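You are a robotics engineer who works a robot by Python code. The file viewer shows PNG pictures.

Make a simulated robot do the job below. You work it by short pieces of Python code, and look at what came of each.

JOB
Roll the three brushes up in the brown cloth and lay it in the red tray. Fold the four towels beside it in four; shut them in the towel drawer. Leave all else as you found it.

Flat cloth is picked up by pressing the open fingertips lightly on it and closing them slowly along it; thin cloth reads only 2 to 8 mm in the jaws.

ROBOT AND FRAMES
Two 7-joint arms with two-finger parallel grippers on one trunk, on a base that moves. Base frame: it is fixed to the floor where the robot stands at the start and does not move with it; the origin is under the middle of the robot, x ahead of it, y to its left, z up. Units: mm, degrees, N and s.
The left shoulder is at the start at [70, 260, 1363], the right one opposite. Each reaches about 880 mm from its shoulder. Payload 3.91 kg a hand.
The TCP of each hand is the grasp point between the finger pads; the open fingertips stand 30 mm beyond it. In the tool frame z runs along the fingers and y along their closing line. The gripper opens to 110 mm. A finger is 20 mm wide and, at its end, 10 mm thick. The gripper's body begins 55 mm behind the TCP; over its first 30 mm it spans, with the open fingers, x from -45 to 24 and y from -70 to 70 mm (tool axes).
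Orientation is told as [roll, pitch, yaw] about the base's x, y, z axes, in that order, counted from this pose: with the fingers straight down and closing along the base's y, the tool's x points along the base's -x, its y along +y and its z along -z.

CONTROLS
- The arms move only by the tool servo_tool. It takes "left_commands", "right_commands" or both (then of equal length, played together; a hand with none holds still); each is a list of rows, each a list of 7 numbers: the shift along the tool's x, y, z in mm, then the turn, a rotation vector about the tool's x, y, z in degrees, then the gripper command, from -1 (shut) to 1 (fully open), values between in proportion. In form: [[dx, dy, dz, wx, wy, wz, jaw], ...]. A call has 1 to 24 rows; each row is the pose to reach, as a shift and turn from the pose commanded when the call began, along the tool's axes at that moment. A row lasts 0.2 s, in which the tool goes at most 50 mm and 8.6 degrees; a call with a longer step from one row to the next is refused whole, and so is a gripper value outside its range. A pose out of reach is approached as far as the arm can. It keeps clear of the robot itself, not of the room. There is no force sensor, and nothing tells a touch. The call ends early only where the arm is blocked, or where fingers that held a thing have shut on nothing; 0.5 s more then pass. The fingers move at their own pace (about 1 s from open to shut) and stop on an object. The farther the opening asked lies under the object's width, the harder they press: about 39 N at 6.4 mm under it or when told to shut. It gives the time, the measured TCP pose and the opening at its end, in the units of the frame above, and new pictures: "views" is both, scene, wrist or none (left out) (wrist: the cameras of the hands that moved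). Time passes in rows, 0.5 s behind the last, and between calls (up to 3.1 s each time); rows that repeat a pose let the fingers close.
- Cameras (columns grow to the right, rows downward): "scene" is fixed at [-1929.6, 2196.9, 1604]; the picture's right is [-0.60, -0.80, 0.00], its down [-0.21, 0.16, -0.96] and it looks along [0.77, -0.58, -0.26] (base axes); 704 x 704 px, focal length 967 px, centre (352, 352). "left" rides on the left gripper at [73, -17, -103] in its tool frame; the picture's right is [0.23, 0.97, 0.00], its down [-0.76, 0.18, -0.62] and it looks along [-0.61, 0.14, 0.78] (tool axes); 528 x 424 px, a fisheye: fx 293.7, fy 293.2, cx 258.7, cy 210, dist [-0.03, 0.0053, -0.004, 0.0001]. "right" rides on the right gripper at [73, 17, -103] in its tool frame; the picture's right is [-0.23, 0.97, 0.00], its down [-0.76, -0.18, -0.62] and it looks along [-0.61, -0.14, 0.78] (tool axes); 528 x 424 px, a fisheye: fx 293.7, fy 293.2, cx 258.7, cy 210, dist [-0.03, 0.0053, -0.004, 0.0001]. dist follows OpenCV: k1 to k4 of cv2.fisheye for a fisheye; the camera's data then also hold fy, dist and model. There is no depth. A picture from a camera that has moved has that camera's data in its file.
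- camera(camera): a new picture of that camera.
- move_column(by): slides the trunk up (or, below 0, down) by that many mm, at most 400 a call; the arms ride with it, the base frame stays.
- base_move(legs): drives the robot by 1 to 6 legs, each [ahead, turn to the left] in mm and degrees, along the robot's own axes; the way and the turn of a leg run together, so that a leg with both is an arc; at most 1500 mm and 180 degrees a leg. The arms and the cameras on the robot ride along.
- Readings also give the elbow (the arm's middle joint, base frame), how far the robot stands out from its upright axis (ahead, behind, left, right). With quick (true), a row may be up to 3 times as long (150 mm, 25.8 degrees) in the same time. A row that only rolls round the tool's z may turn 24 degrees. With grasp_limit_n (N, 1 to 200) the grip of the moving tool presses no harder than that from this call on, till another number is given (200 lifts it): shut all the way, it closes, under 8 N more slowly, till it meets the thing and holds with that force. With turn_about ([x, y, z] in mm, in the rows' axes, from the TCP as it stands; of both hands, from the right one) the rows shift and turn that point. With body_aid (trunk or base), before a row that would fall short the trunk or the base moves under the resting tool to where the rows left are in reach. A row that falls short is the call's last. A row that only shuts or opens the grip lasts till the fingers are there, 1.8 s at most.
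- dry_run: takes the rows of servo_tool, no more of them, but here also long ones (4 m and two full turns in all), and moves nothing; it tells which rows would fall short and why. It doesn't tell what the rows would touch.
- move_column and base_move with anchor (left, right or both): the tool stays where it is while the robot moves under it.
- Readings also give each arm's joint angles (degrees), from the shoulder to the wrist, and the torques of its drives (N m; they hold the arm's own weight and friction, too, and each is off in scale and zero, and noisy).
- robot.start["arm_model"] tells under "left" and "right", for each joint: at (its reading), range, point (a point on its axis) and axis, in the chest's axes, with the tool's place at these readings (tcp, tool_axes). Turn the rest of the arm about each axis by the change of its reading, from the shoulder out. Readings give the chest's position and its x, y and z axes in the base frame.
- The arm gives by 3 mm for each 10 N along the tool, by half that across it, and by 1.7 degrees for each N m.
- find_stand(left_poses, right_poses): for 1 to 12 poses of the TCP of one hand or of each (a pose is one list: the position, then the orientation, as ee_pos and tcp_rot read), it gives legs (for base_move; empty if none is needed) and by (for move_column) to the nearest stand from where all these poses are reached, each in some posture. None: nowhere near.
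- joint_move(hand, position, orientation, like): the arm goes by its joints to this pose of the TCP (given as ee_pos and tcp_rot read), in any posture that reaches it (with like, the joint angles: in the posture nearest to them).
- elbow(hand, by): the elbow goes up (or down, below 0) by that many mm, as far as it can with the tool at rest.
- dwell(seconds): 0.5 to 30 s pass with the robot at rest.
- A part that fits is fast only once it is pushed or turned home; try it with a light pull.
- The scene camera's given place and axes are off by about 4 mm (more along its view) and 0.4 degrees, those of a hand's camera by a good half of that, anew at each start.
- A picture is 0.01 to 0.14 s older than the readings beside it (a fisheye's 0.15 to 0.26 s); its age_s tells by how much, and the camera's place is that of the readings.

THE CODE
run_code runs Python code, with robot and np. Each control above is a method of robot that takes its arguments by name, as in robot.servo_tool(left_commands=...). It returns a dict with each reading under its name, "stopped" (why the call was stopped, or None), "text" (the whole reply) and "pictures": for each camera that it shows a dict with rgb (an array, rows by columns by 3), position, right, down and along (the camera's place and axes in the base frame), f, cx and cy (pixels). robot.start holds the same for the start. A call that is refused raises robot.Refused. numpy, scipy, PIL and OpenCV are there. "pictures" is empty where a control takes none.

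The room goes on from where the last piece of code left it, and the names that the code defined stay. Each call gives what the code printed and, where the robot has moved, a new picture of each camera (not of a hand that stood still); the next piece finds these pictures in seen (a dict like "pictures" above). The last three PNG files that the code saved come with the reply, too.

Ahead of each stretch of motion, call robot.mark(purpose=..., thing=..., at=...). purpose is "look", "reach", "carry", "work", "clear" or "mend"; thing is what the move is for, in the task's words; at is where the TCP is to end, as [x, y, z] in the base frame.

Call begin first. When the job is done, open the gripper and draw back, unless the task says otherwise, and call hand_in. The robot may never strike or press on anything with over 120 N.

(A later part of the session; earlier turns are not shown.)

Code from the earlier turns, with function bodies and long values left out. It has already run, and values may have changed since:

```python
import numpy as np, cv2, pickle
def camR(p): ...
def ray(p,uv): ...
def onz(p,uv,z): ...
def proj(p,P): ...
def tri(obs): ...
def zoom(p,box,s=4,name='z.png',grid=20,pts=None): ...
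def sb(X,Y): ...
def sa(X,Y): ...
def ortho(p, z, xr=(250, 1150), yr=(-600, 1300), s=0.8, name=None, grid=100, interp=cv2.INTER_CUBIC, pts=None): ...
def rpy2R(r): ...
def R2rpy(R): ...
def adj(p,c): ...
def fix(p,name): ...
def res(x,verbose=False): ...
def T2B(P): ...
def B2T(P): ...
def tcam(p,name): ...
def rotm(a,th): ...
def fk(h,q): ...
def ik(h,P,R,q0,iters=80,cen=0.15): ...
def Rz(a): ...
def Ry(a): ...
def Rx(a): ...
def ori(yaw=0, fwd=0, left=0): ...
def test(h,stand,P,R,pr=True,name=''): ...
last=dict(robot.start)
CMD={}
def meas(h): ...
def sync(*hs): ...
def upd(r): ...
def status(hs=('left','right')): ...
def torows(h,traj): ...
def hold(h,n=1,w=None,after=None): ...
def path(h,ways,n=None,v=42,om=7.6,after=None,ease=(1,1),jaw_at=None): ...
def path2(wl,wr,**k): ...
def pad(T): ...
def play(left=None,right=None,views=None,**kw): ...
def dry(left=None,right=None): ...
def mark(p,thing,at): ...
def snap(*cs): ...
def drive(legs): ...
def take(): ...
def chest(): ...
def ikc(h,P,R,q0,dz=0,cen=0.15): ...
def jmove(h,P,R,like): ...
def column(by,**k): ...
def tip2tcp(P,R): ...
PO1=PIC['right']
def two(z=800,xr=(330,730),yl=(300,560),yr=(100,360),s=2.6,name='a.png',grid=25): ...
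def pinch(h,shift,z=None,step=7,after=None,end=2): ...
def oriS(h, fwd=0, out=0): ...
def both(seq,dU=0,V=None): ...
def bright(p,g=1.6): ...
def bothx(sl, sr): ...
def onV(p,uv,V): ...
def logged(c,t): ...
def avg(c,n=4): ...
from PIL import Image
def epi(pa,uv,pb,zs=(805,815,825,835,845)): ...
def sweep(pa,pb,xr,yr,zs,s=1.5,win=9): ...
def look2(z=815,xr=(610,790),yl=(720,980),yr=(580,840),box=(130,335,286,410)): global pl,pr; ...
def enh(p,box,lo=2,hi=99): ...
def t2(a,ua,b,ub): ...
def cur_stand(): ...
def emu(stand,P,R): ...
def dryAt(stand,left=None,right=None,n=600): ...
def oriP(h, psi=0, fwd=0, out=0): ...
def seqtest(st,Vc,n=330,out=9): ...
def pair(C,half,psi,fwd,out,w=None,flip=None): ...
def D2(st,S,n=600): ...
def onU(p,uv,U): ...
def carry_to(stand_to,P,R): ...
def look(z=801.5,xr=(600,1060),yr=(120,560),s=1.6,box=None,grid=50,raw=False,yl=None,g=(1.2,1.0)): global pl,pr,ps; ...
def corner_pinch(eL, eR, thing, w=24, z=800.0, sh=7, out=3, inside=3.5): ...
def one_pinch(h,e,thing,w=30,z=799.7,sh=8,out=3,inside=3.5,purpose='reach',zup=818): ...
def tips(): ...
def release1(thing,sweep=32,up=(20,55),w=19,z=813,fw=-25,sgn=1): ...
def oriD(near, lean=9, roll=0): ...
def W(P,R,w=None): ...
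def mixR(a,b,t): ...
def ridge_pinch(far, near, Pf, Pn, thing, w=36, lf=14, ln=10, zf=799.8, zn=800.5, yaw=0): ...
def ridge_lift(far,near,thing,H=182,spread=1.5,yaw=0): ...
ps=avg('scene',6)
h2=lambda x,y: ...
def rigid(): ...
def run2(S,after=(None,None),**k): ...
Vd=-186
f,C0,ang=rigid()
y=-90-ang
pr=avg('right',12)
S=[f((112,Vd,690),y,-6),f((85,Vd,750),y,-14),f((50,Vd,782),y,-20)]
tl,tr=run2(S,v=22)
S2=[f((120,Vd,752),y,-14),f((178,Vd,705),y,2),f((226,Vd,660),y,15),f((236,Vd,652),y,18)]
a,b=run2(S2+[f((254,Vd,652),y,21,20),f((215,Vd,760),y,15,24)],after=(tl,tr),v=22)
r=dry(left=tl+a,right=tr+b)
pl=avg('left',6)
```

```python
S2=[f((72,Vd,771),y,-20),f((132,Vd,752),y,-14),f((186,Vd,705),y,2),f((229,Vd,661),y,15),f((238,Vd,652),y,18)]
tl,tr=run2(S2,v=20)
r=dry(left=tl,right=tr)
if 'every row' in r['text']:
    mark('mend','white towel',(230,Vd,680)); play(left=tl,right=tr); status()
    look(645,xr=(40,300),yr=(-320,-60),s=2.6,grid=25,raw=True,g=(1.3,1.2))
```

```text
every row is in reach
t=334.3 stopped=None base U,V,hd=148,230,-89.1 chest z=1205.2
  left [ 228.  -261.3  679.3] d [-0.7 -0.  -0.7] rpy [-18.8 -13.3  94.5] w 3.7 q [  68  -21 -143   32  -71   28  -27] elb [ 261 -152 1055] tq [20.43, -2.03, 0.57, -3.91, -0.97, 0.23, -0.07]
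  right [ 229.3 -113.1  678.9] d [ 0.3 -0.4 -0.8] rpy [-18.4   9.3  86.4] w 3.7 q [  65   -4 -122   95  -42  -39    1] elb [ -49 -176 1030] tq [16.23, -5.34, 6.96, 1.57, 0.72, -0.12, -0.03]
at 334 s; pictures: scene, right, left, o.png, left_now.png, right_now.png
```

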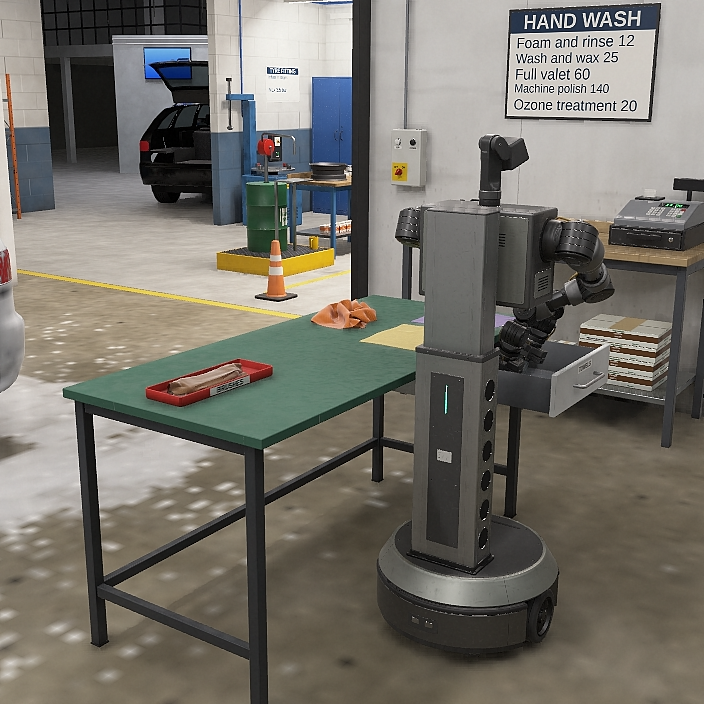

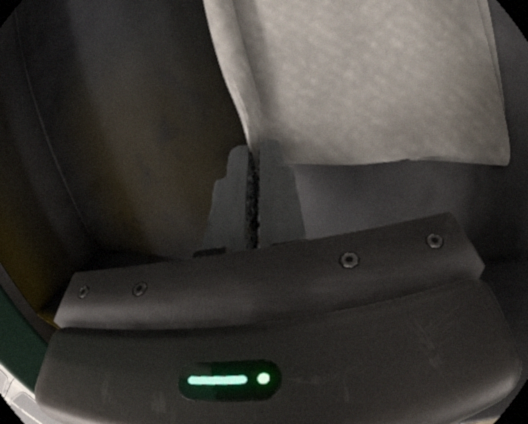

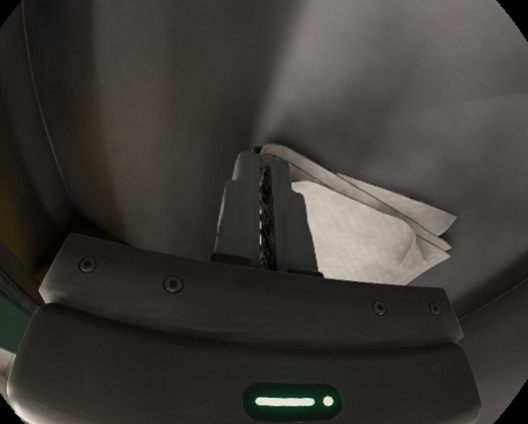

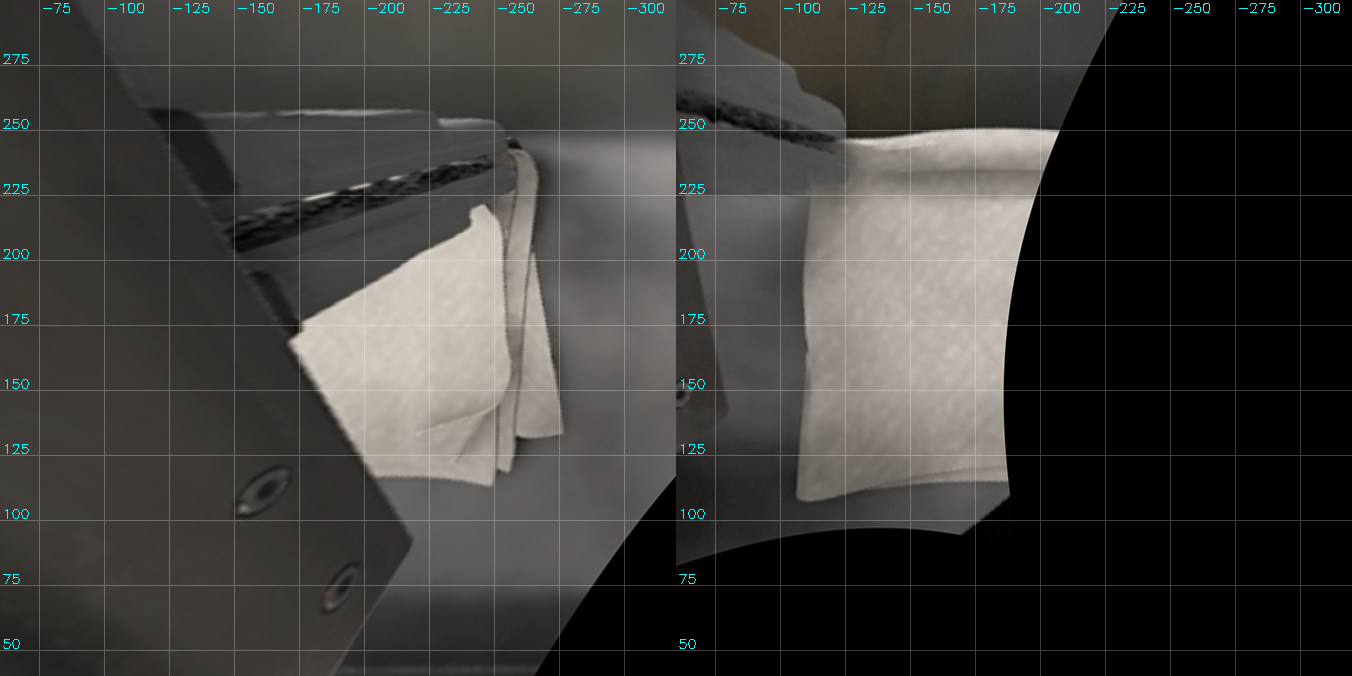

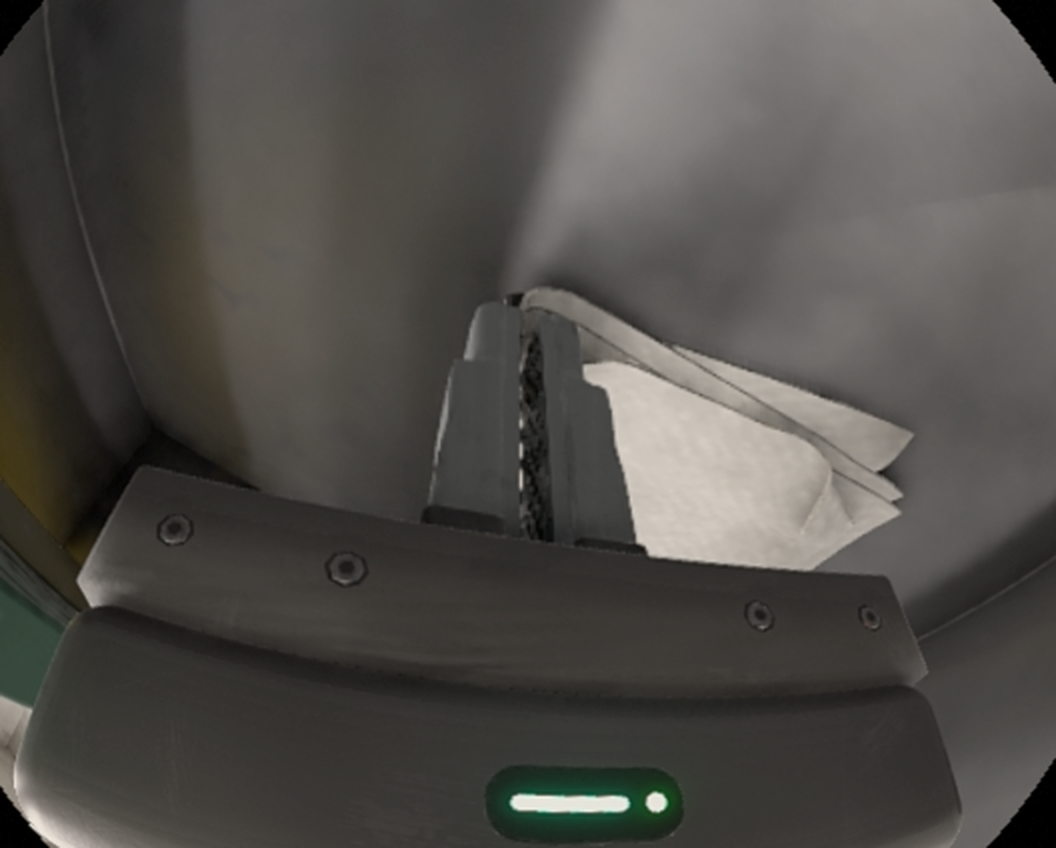

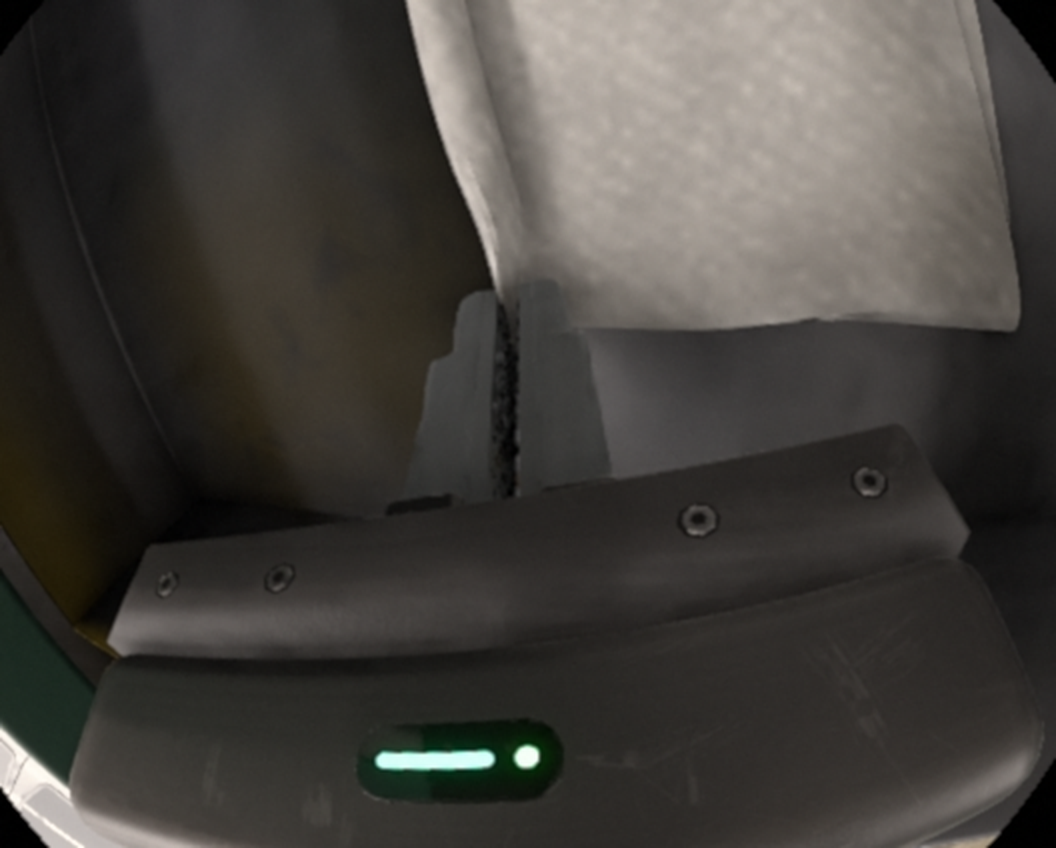

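```python
S=[f((240,Vd,652),y,18,20),f((243,Vd,652),y,19,20),f((247,Vd,652),y,20,20)]
tl=[s[0] for s in S]; tr=[s[1] for s in S]
a,b=run2([f((257,Vd,654),y,22,20),f((250,Vd,690),y,22,22),f((215,Vd,790),y,10,24),f((200,Vd,850),y,0,26)],after=(tl,tr),v=26,ease=(0,1)); tl+=a; tr+=b
r=dry(left=tl,right=tr)
if 'every row' in r['text']:
    mark('clear','white towel',(200,Vd,880)); play(left=tl,right=tr); status()
    look(645,xr=(40,320),yr=(-320,-60),s=2.6,grid=25,raw=False,g=(1.3,1.2))
```

```text
every row is in reach
t=337.2 stopped=None base U,V,hd=148,230,-89.1 chest z=1204.3
  left [ 198.9 -261.8  879.3] d [-1.  -0.4 -0.2] rpy [ -0.3 -13.8  89.8] w 25.5 q [  95    1 -113   81  -71   21  -11] elb [ 397 -218 1223] tq [21.71, 0.95, 6.5, -1.88, -0.32, 0.38, -0.04]
  right [ 199.2 -112.7  878.5] d [-0.7 -0.  -0.6] rpy [-0.1 10.  89.5] w 25.5 q [  98  -17 -112  116  -72  -11   42] elb [  32 -196 1241] tq [17.12, -0.34, 7.57, -1.23, -0.18, -0.11, 0.01]
at 337 s; pictures: scene, right, left, o.png
```

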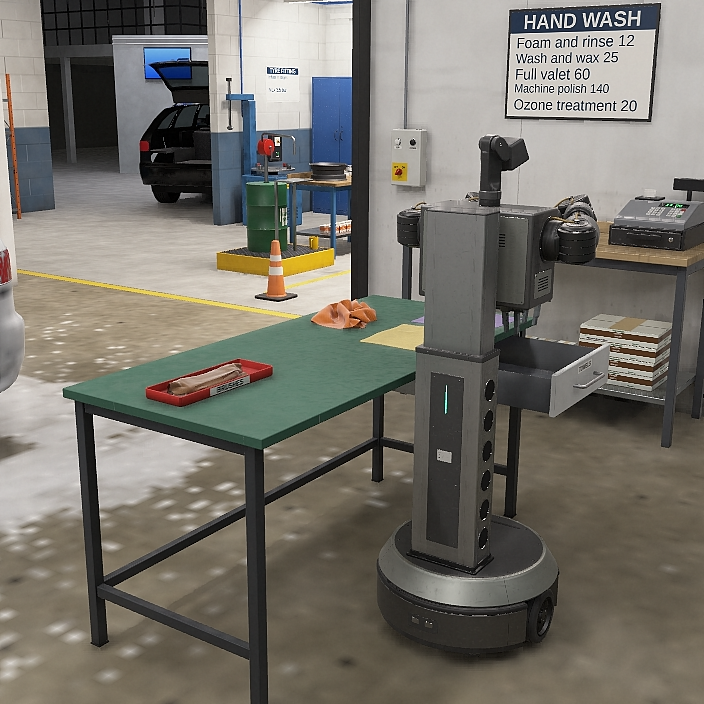

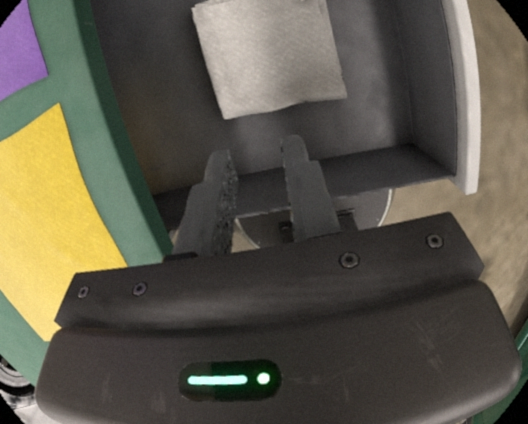

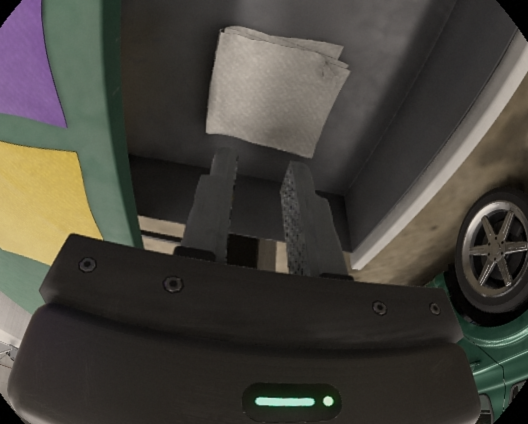

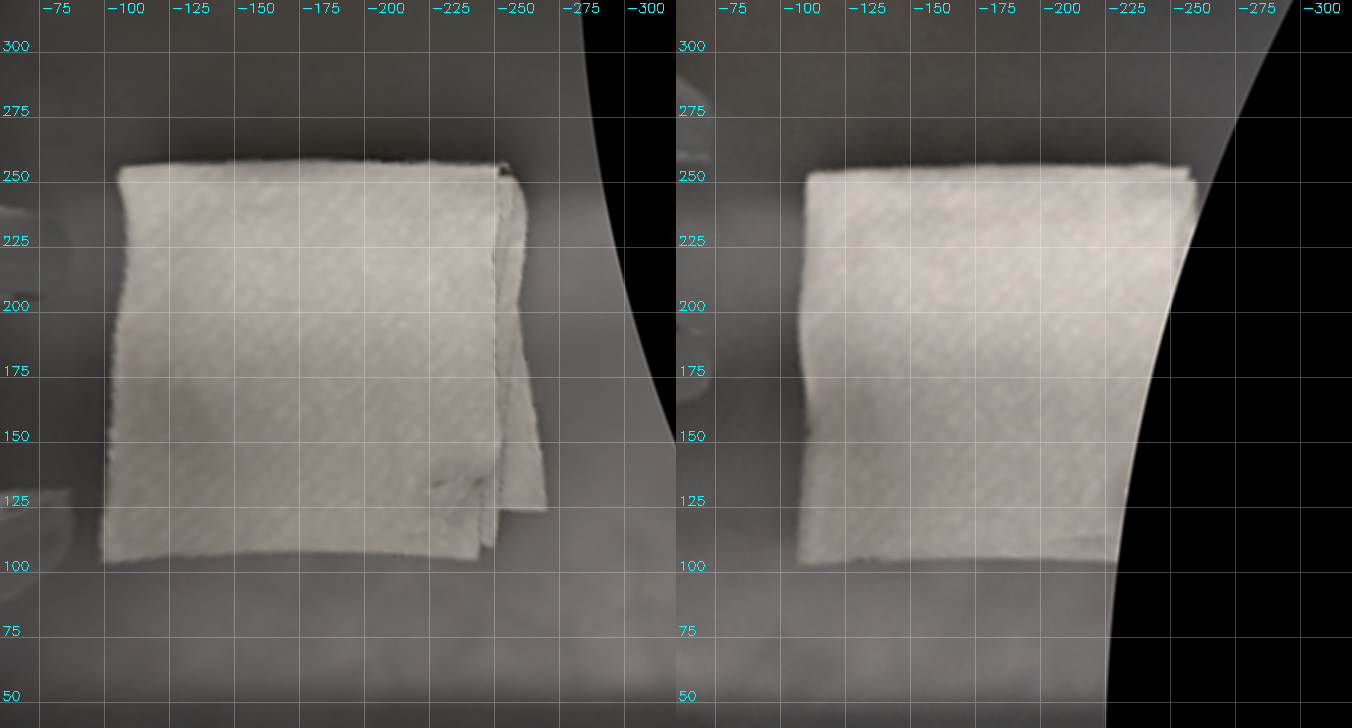

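```python
print(np.round(PO1['position']))
uv=proj(PO1,np.array([[850,-100,830]]))[0]; print(uv)
a=ortho(bright(PO1,1.2),830,xr=(690,1020),yr=(-260,70),s=2.6,grid=50)
b=zoom(ps,(305,292,385,335),s=10,name=None,grid=10)
b=np.pad(b,((0,0),(0,a.shape[1]-b.shape[1]),(0,0)))
Image.fromarray(np.vstack([a,b])).save('/tmp/o.png')
```

```text
[ 750.   56. 1016.]
[ 99.5 188.3]
at 337 s; pictures: o.png
```

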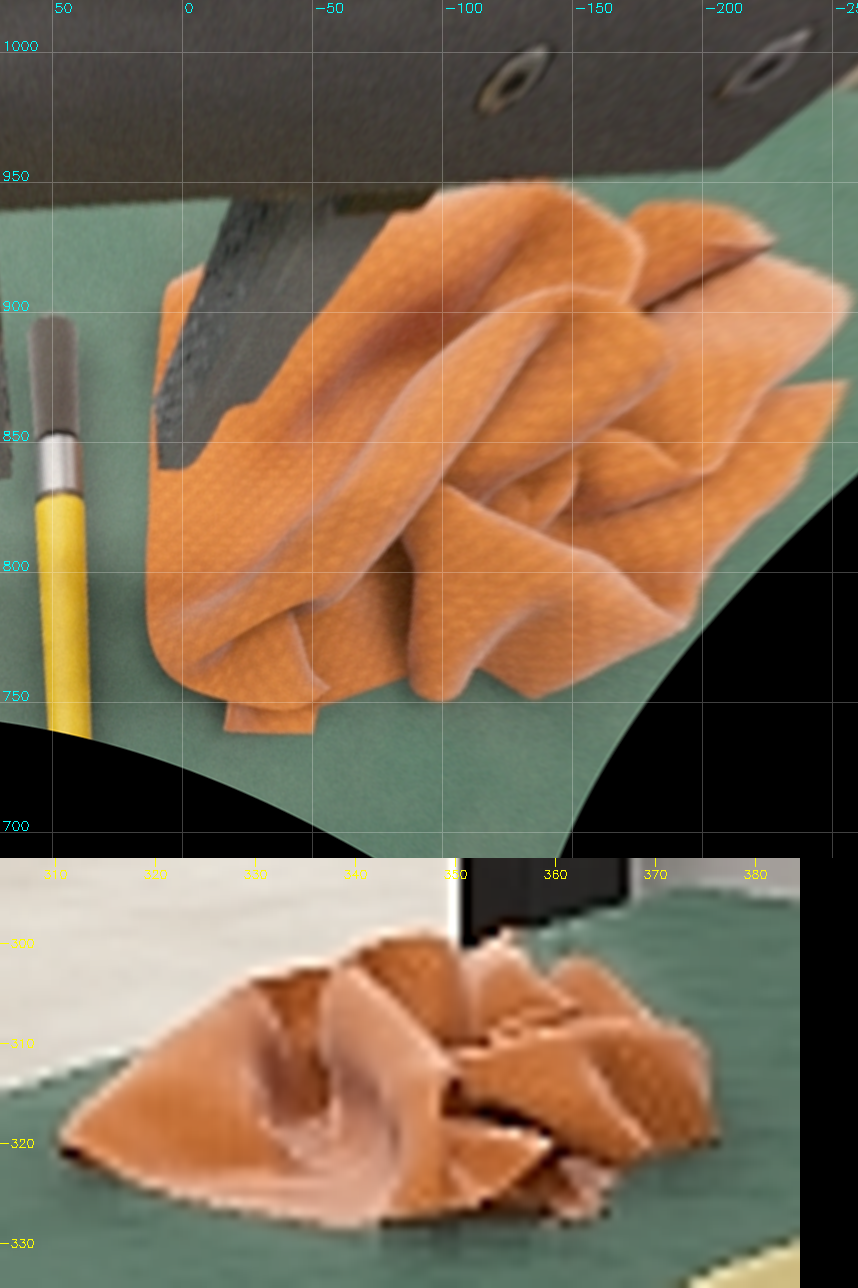

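```python
mark('reach','orange towel',(750,-60,960))
drive([[0,float(-cur_stand()[2])]]); status()
Rr=ori(-90,10,-8); Rl=oriS('left',0,5)
wl=[W((640,400,900),mixR(CMD['left'][1],Rl,.5),30),W((600,480,930),Rl,30)]
wr=[W((590,130,900),mixR(CMD['right'][1],Rr,.35),30),W((745,-55,935),Rr,30)]
tl,tr=path2(wl,wr,v=42,om=8)
r=dry(left=tl,right=tr); assert 'every row' in r['text']
play(left=tl,right=tr); status()
pr=avg('right',8); PO2=pr; ps=avg('scene',6)
Image.fromarray(pr['rgb']).resize((1320,1060),Image.LANCZOS).save('/tmp/right_now.png')
ortho(pr,825,xr=(690,1020),yr=(-260,70),s=3,grid=50,name='/tmp/o.png');
```

```text
t=341.2 stopped=None base U,V,hd=156,226,-1.0 chest z=1204.3
  left [642.4 263.7 878.7] d [0. 0. 0.] rpy [ -0.3 -13.8 178.4] w 25.5 q [  94    1 -113   81  -71   21  -11] elb [ 605  462 1222] tq [21.92, 0.64, 6.73, -1.55, -0.2, 0.31, -0.06]
  right [493.7 268.1 878.8] d [0. 0. 0.] rpy [ -0.1  10.  177.9] w 25.5 q [  98  -17 -111  116  -72  -11   42] elb [ 572   98 1241] tq [17.48, 1.31, 6.88, -1.3, -0.22, -0.09, 0.03]
every row is in reach
t=344.5 stopped=None base U,V,hd=156,226,-1.0 chest z=1204.3
  left [599.7 481.6 960.2] d [-0.3 -1.1  0.3] rpy [ -0.1  -4.9 -89.9] w 28.5 q [ 108   42 -112  124  -70    6   81] elb [ 518  718 1284] tq [17.91, -1.41, 7.01, -0.95, -0.1, 0.14, -0.04]
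  right [739.9 -51.4 964.3] d [ 0.1 -0.5  0. ] rpy [ 10.1  -7.8 -90.1] w 28.9 q [ 112   26 -126   95  -66    5 -114] elb [ 550 -179 1317] tq [22.21, -2.96, 7.01, -2.99, -0.08, -0.22, 0.08]
at 345 s; pictures: scene, right, left, right_now.png, o.png
```

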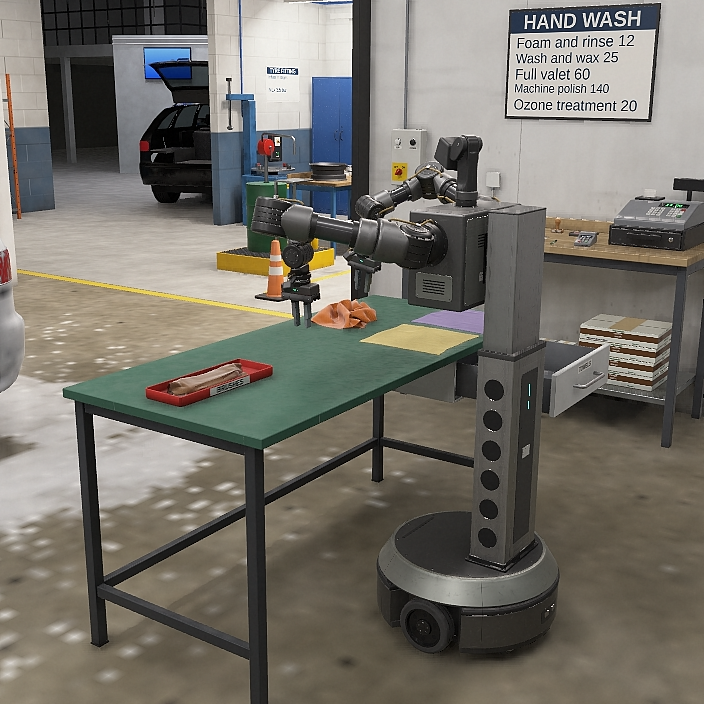

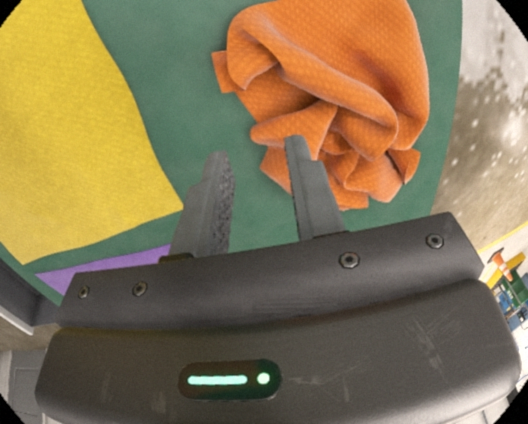

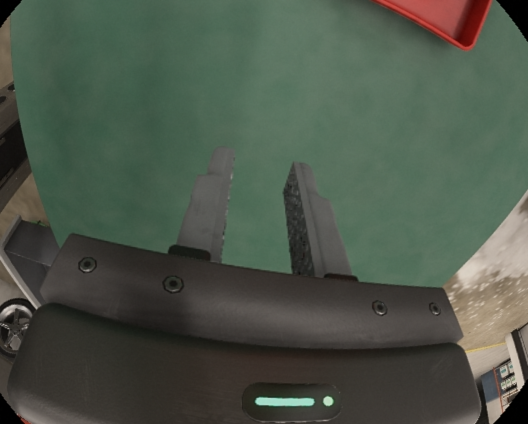

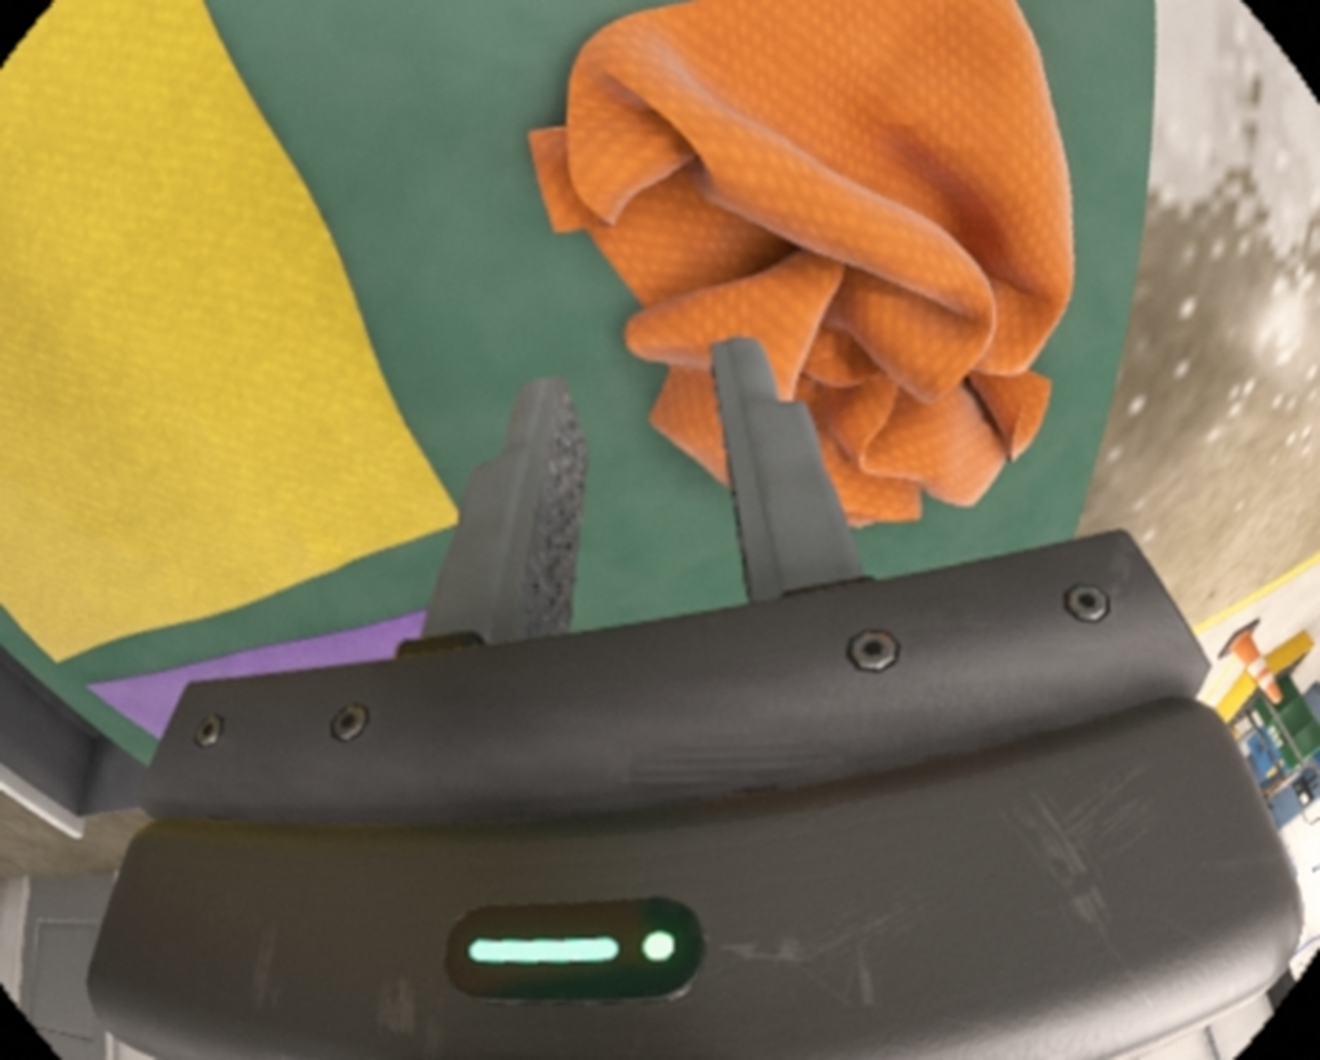

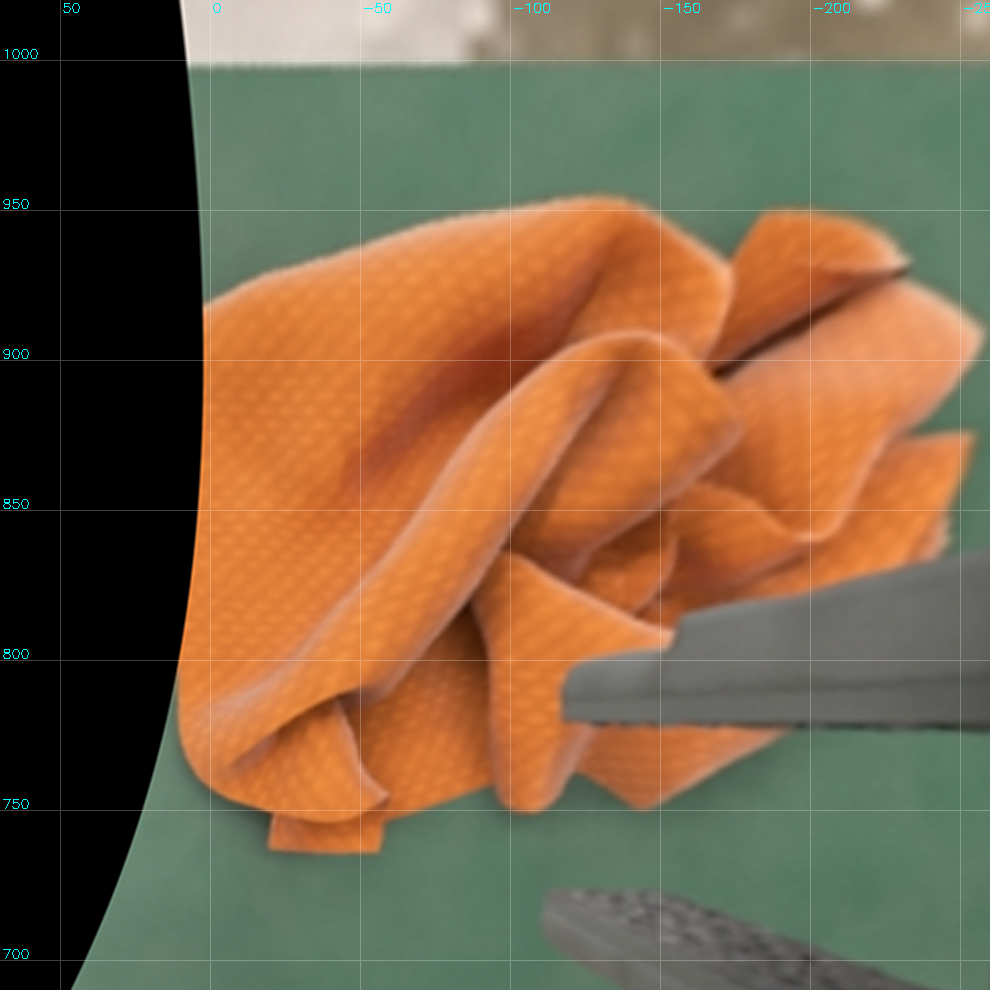

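```python
PO2=avg('right',16); ps=avg('scene',16)
def sharp(p,a=1.0,sg=1.2):
    q=dict(p); x=p['rgb'].astype(np.float32); q['rgb']=np.clip(x+a*(x-cv2.GaussianBlur(x,(0,0),sg)),0,255).astype(np.uint8); return q
a=zoom(sharp(PO2),(200,10,310,110),s=8,name=None,grid=10)
c=proj(PO1,np.array([[760,-45,820]]))[0].astype(int); print(c)
b=zoom(sharp(PO1),(c[0]-55,max(0,c[1]-50),c[0]+55,max(0,c[1]-50)+100),s=8,name=None,grid=10)
d=zoom(ps,(335,305,379,335),s=20,name=None,grid=5)
Image.fromarray(np.hstack([a,b])).save('/tmp/o.png'); Image.fromarray(d).save('/tmp/z.png')
```

```text
[119  66]
at 345 s; pictures: o.png, z.png
```

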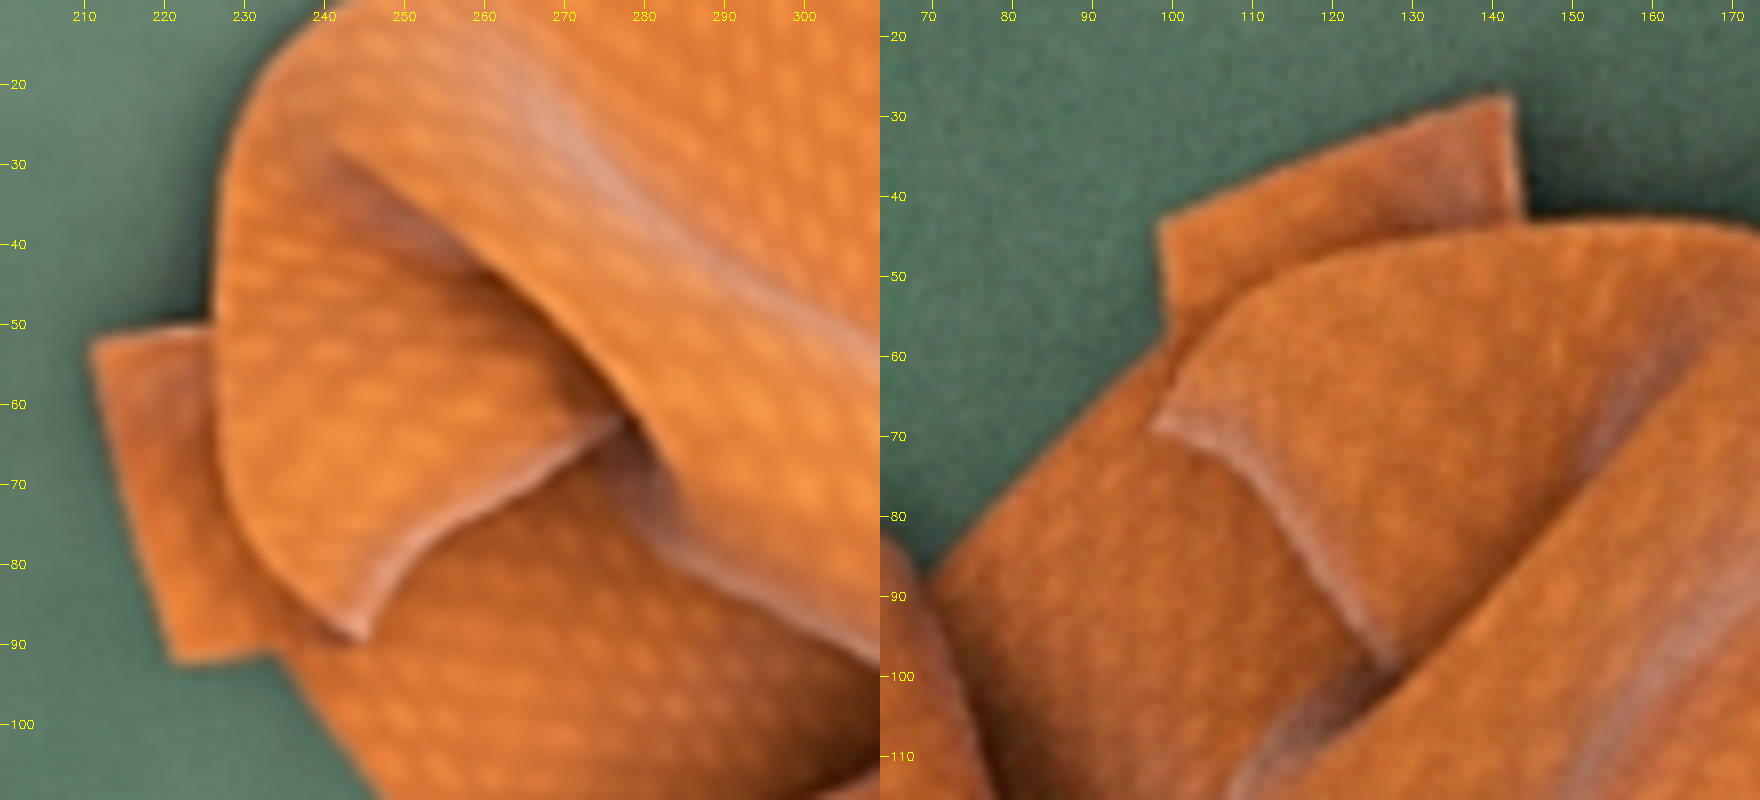

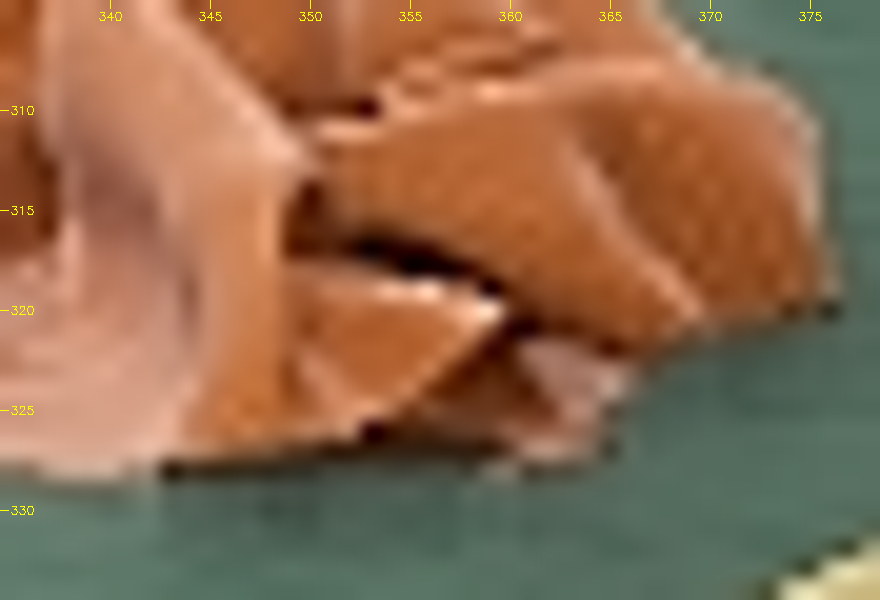

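```python
def T3(*obs):
    P,e=tri(list(obs)); print(np.round(P,1),np.round(np.abs(e).max(),1)); return P
print('tip'); T3((PO2,(245,89.5)),(ps,(359.5,320))); T3((PO2,(245,89.5)),(PO1,(97.5,69)))
print('edge end'); T3((PO2,(277,61)),(ps,(349,317.5))); T3((PO2,(277,61)),(PO1,(128,99)))
print('lower edge'); T3((PO2,(228,72)),(ps,(353,325.7))); T3((PO2,(227,35)),(ps,(343,327.5)))
print('tab'); T3((PO2,(221,92.5)),(ps,(366,323.5))); T3((PO2,(221,92.5)),(PO1,(98,43))); T3((PO2,(210.5,52.5)),(ps,(363,327.5)));T3((PO2,(210.5,52.5)),(PO1,(142.5,27)))
print('overhang'); T3((PO2,(283,77)),(ps,(349.5,312.5)))
print('next cone'); T3((PO2,(250,133)),(ps,(369.5,320.5)))
print('far-left',np.round(onz(ps,(310.5,320),803)))
```

```text
tip
[756.5 -59.3 823.7] 1.3
[755.4 -59.  826.8] 0.2
edge end
[786.6 -38.1 832.4] 1.5
[783.4 -37.  838.8] 0.7
lower edge
[756.  -37.2 809.1] 11.2
[768.1  -2.1 806.8] 15.3
tab
[734.1 -61.9 813. ] 1.5
[735.7 -62.7 808.3] 0.5
[731.  -28.4 804.9] 6.4
[737.3 -22.7 811.7] 0.8
overhang
[786.9 -45.3 849.3] 3.6
next cone
[ 750.  -110.4  812.6] 0.5
far-left [951. -27. 803.]
at 345 s; pictures: none, as the robot has not moved
```

```python
Ro=ori(-122,0,0); Pc=np.array([761.,-49,813.5])
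t=path('right',[W(Pc+[-3,0,45],Ro,34),W(Pc,Ro,34)],v=22)
t+=[W(Pc+Ro[:,1]*-0.0,Ro,0)]
r=dry(right=t+path('right',[W(Pc+[-15,15,60],Ro)],after=t)); assert 'every row' in r['text']
mark('reach','orange towel',Pc+[0,0,30]); play(right=t); status(('right',))
p1=avg('right',4)
if last['right_grip_width']>0.9:
    mark('work','orange towel',Pc+[-15,15,90]); play(right=path('right',[W(Pc+[-15,15,60],Ro,0)],v=18)); status(('right',))
pr=avg('right',6); ps=avg('scene',6)
Image.fromarray(np.hstack([zoom(p1,(130,0,400,260),s=3,name=None),zoom(pr,(130,0,400,260),s=3,name=None)])).save('/tmp/o.png')
zoom(ps,(300,280,400,340),s=10,name='/tmp/z.png');
```

```text
every row is in reach
t=351.9 stopped=None base U,V,hd=156,226,-1.0 chest z=1204.3
  right [761.1 -49.3 843.9] d [ 0.1 -0.3  0.4] rpy [  -0.2   -0.1 -121.8] w 3.0 q [  94   22 -122   71  -62   13  -98] elb [ 576 -159 1211] tq [24.52, -1.56, 6.64, -2.54, -0.03, -0.06, 0.0]
t=353.5 stopped=None base U,V,hd=156,226,-1.0 chest z=1204.3
  right [746.5 -34.2 903.6] d [ 0.5 -0.2  0.1] rpy [  -0.1   -0.  -121.8] w 3.0 q [ 100   24 -119   80  -67   13  -93] elb [ 569 -170 1252] tq [23.79, -1.37, 7.31, -2.7, 0.02, 0.08, 0.03]
at 354 s; pictures: scene, right, o.png, z.png
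```

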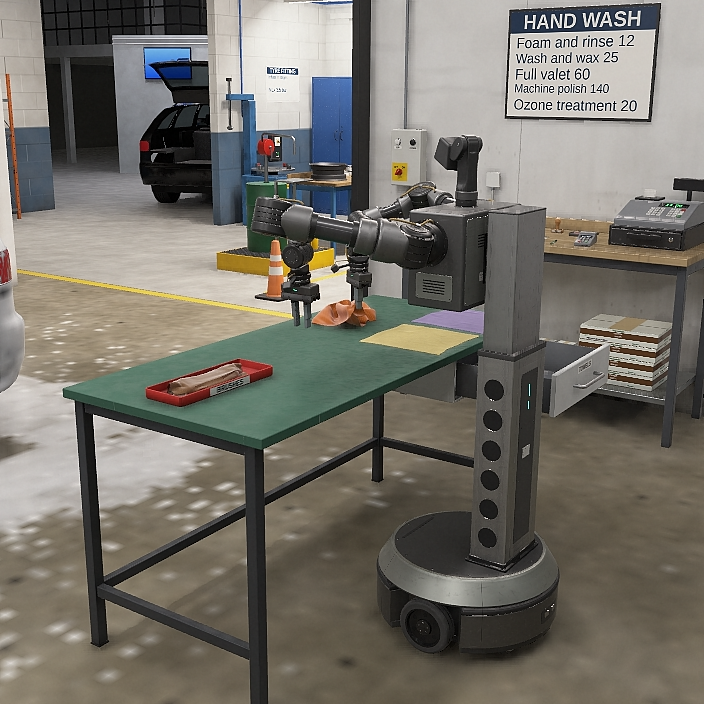

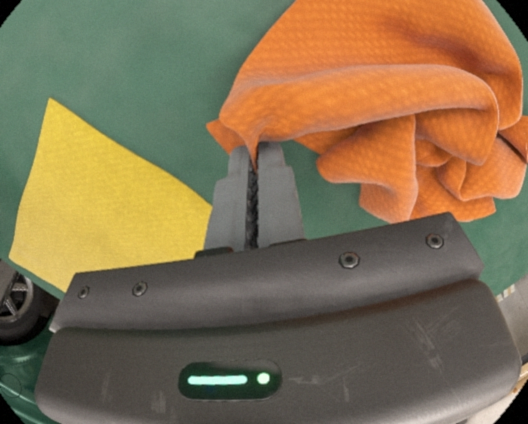

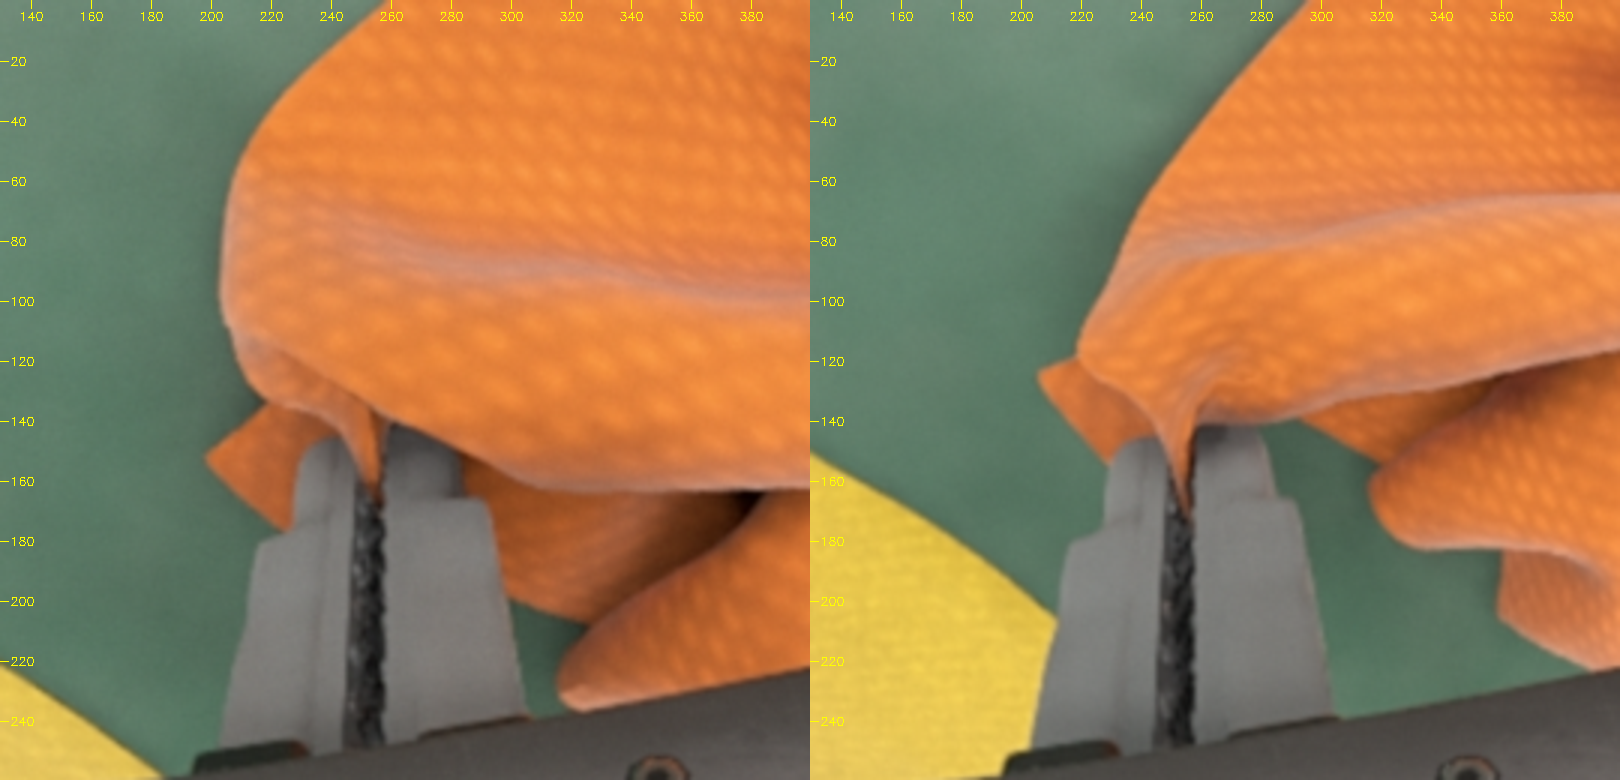

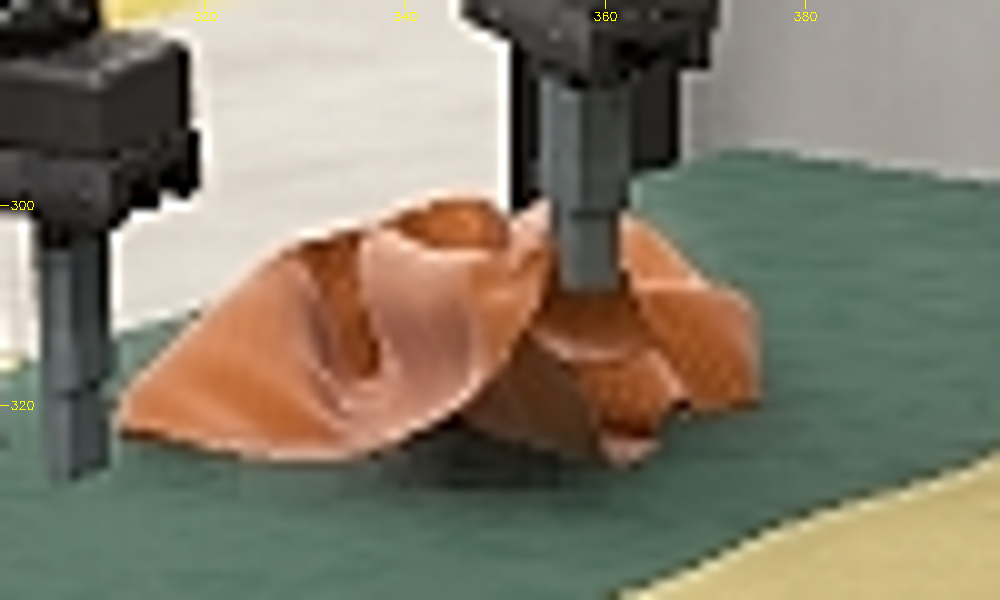

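```python
mark('work','orange towel',(640,250,1260))
column(110); status()
P0=tips()[1]; print(P0)
t=path('right',[W((735,60,1060),ori(-112,12,0),0),W((690,180,1170),ori(-98,32,0),0),W((650,240,1250),ori(-90,48,0),0)],v=30)
r=dry(right=t)
if 'every row' in r['text']:
    play(right=t); status(('right',))
for i in range(30): robot.camera(camera='right')
pr=avg('right',4); ps=avg('scene',6)
zoom(ps,(250,170,420,370),s=6,name='/tmp/z.png');
```

```text
t=355.5 stopped=None base U,V,hd=156,226,-1.0 chest z=1313.9
  left [ 600.7  481.9 1068.9] d [0. 0. 0.] rpy [ -0.2  -4.9 -89.9] w 28.5 q [ 108   42 -112  123  -70    6   81] elb [ 518  718 1394] tq [17.83, -0.3, 7.75, -1.12, -0.09, 0.22, -0.01]
  right [ 746.2  -34.  1013.1] d [0. 0. 0.] rpy [  -0.1    0.  -121.9] w 3.0 q [ 100   24 -120   80  -66   14  -92] elb [ 568 -169 1364] tq [24.44, -1.26, 7.22, -2.9, 0.0, 0.07, 0.09]
[746.2 -34.  983.1]
every row is in reach
t=359.2 stopped=None base U,V,hd=156,226,-1.0 chest z=1314.7
  right [ 627.7  240.2 1270.6] d [0.  0.2 0.5] rpy [ 48.2   0.1 -90.1] w 3.0 q [ 142  -10 -109  120  -70   -7  -51] elb [ 453   61 1597] tq [14.29, 6.65, 3.62, -5.41, -1.0, -0.78, 0.08]
at 361 s; pictures: scene, right, left, z.png
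```

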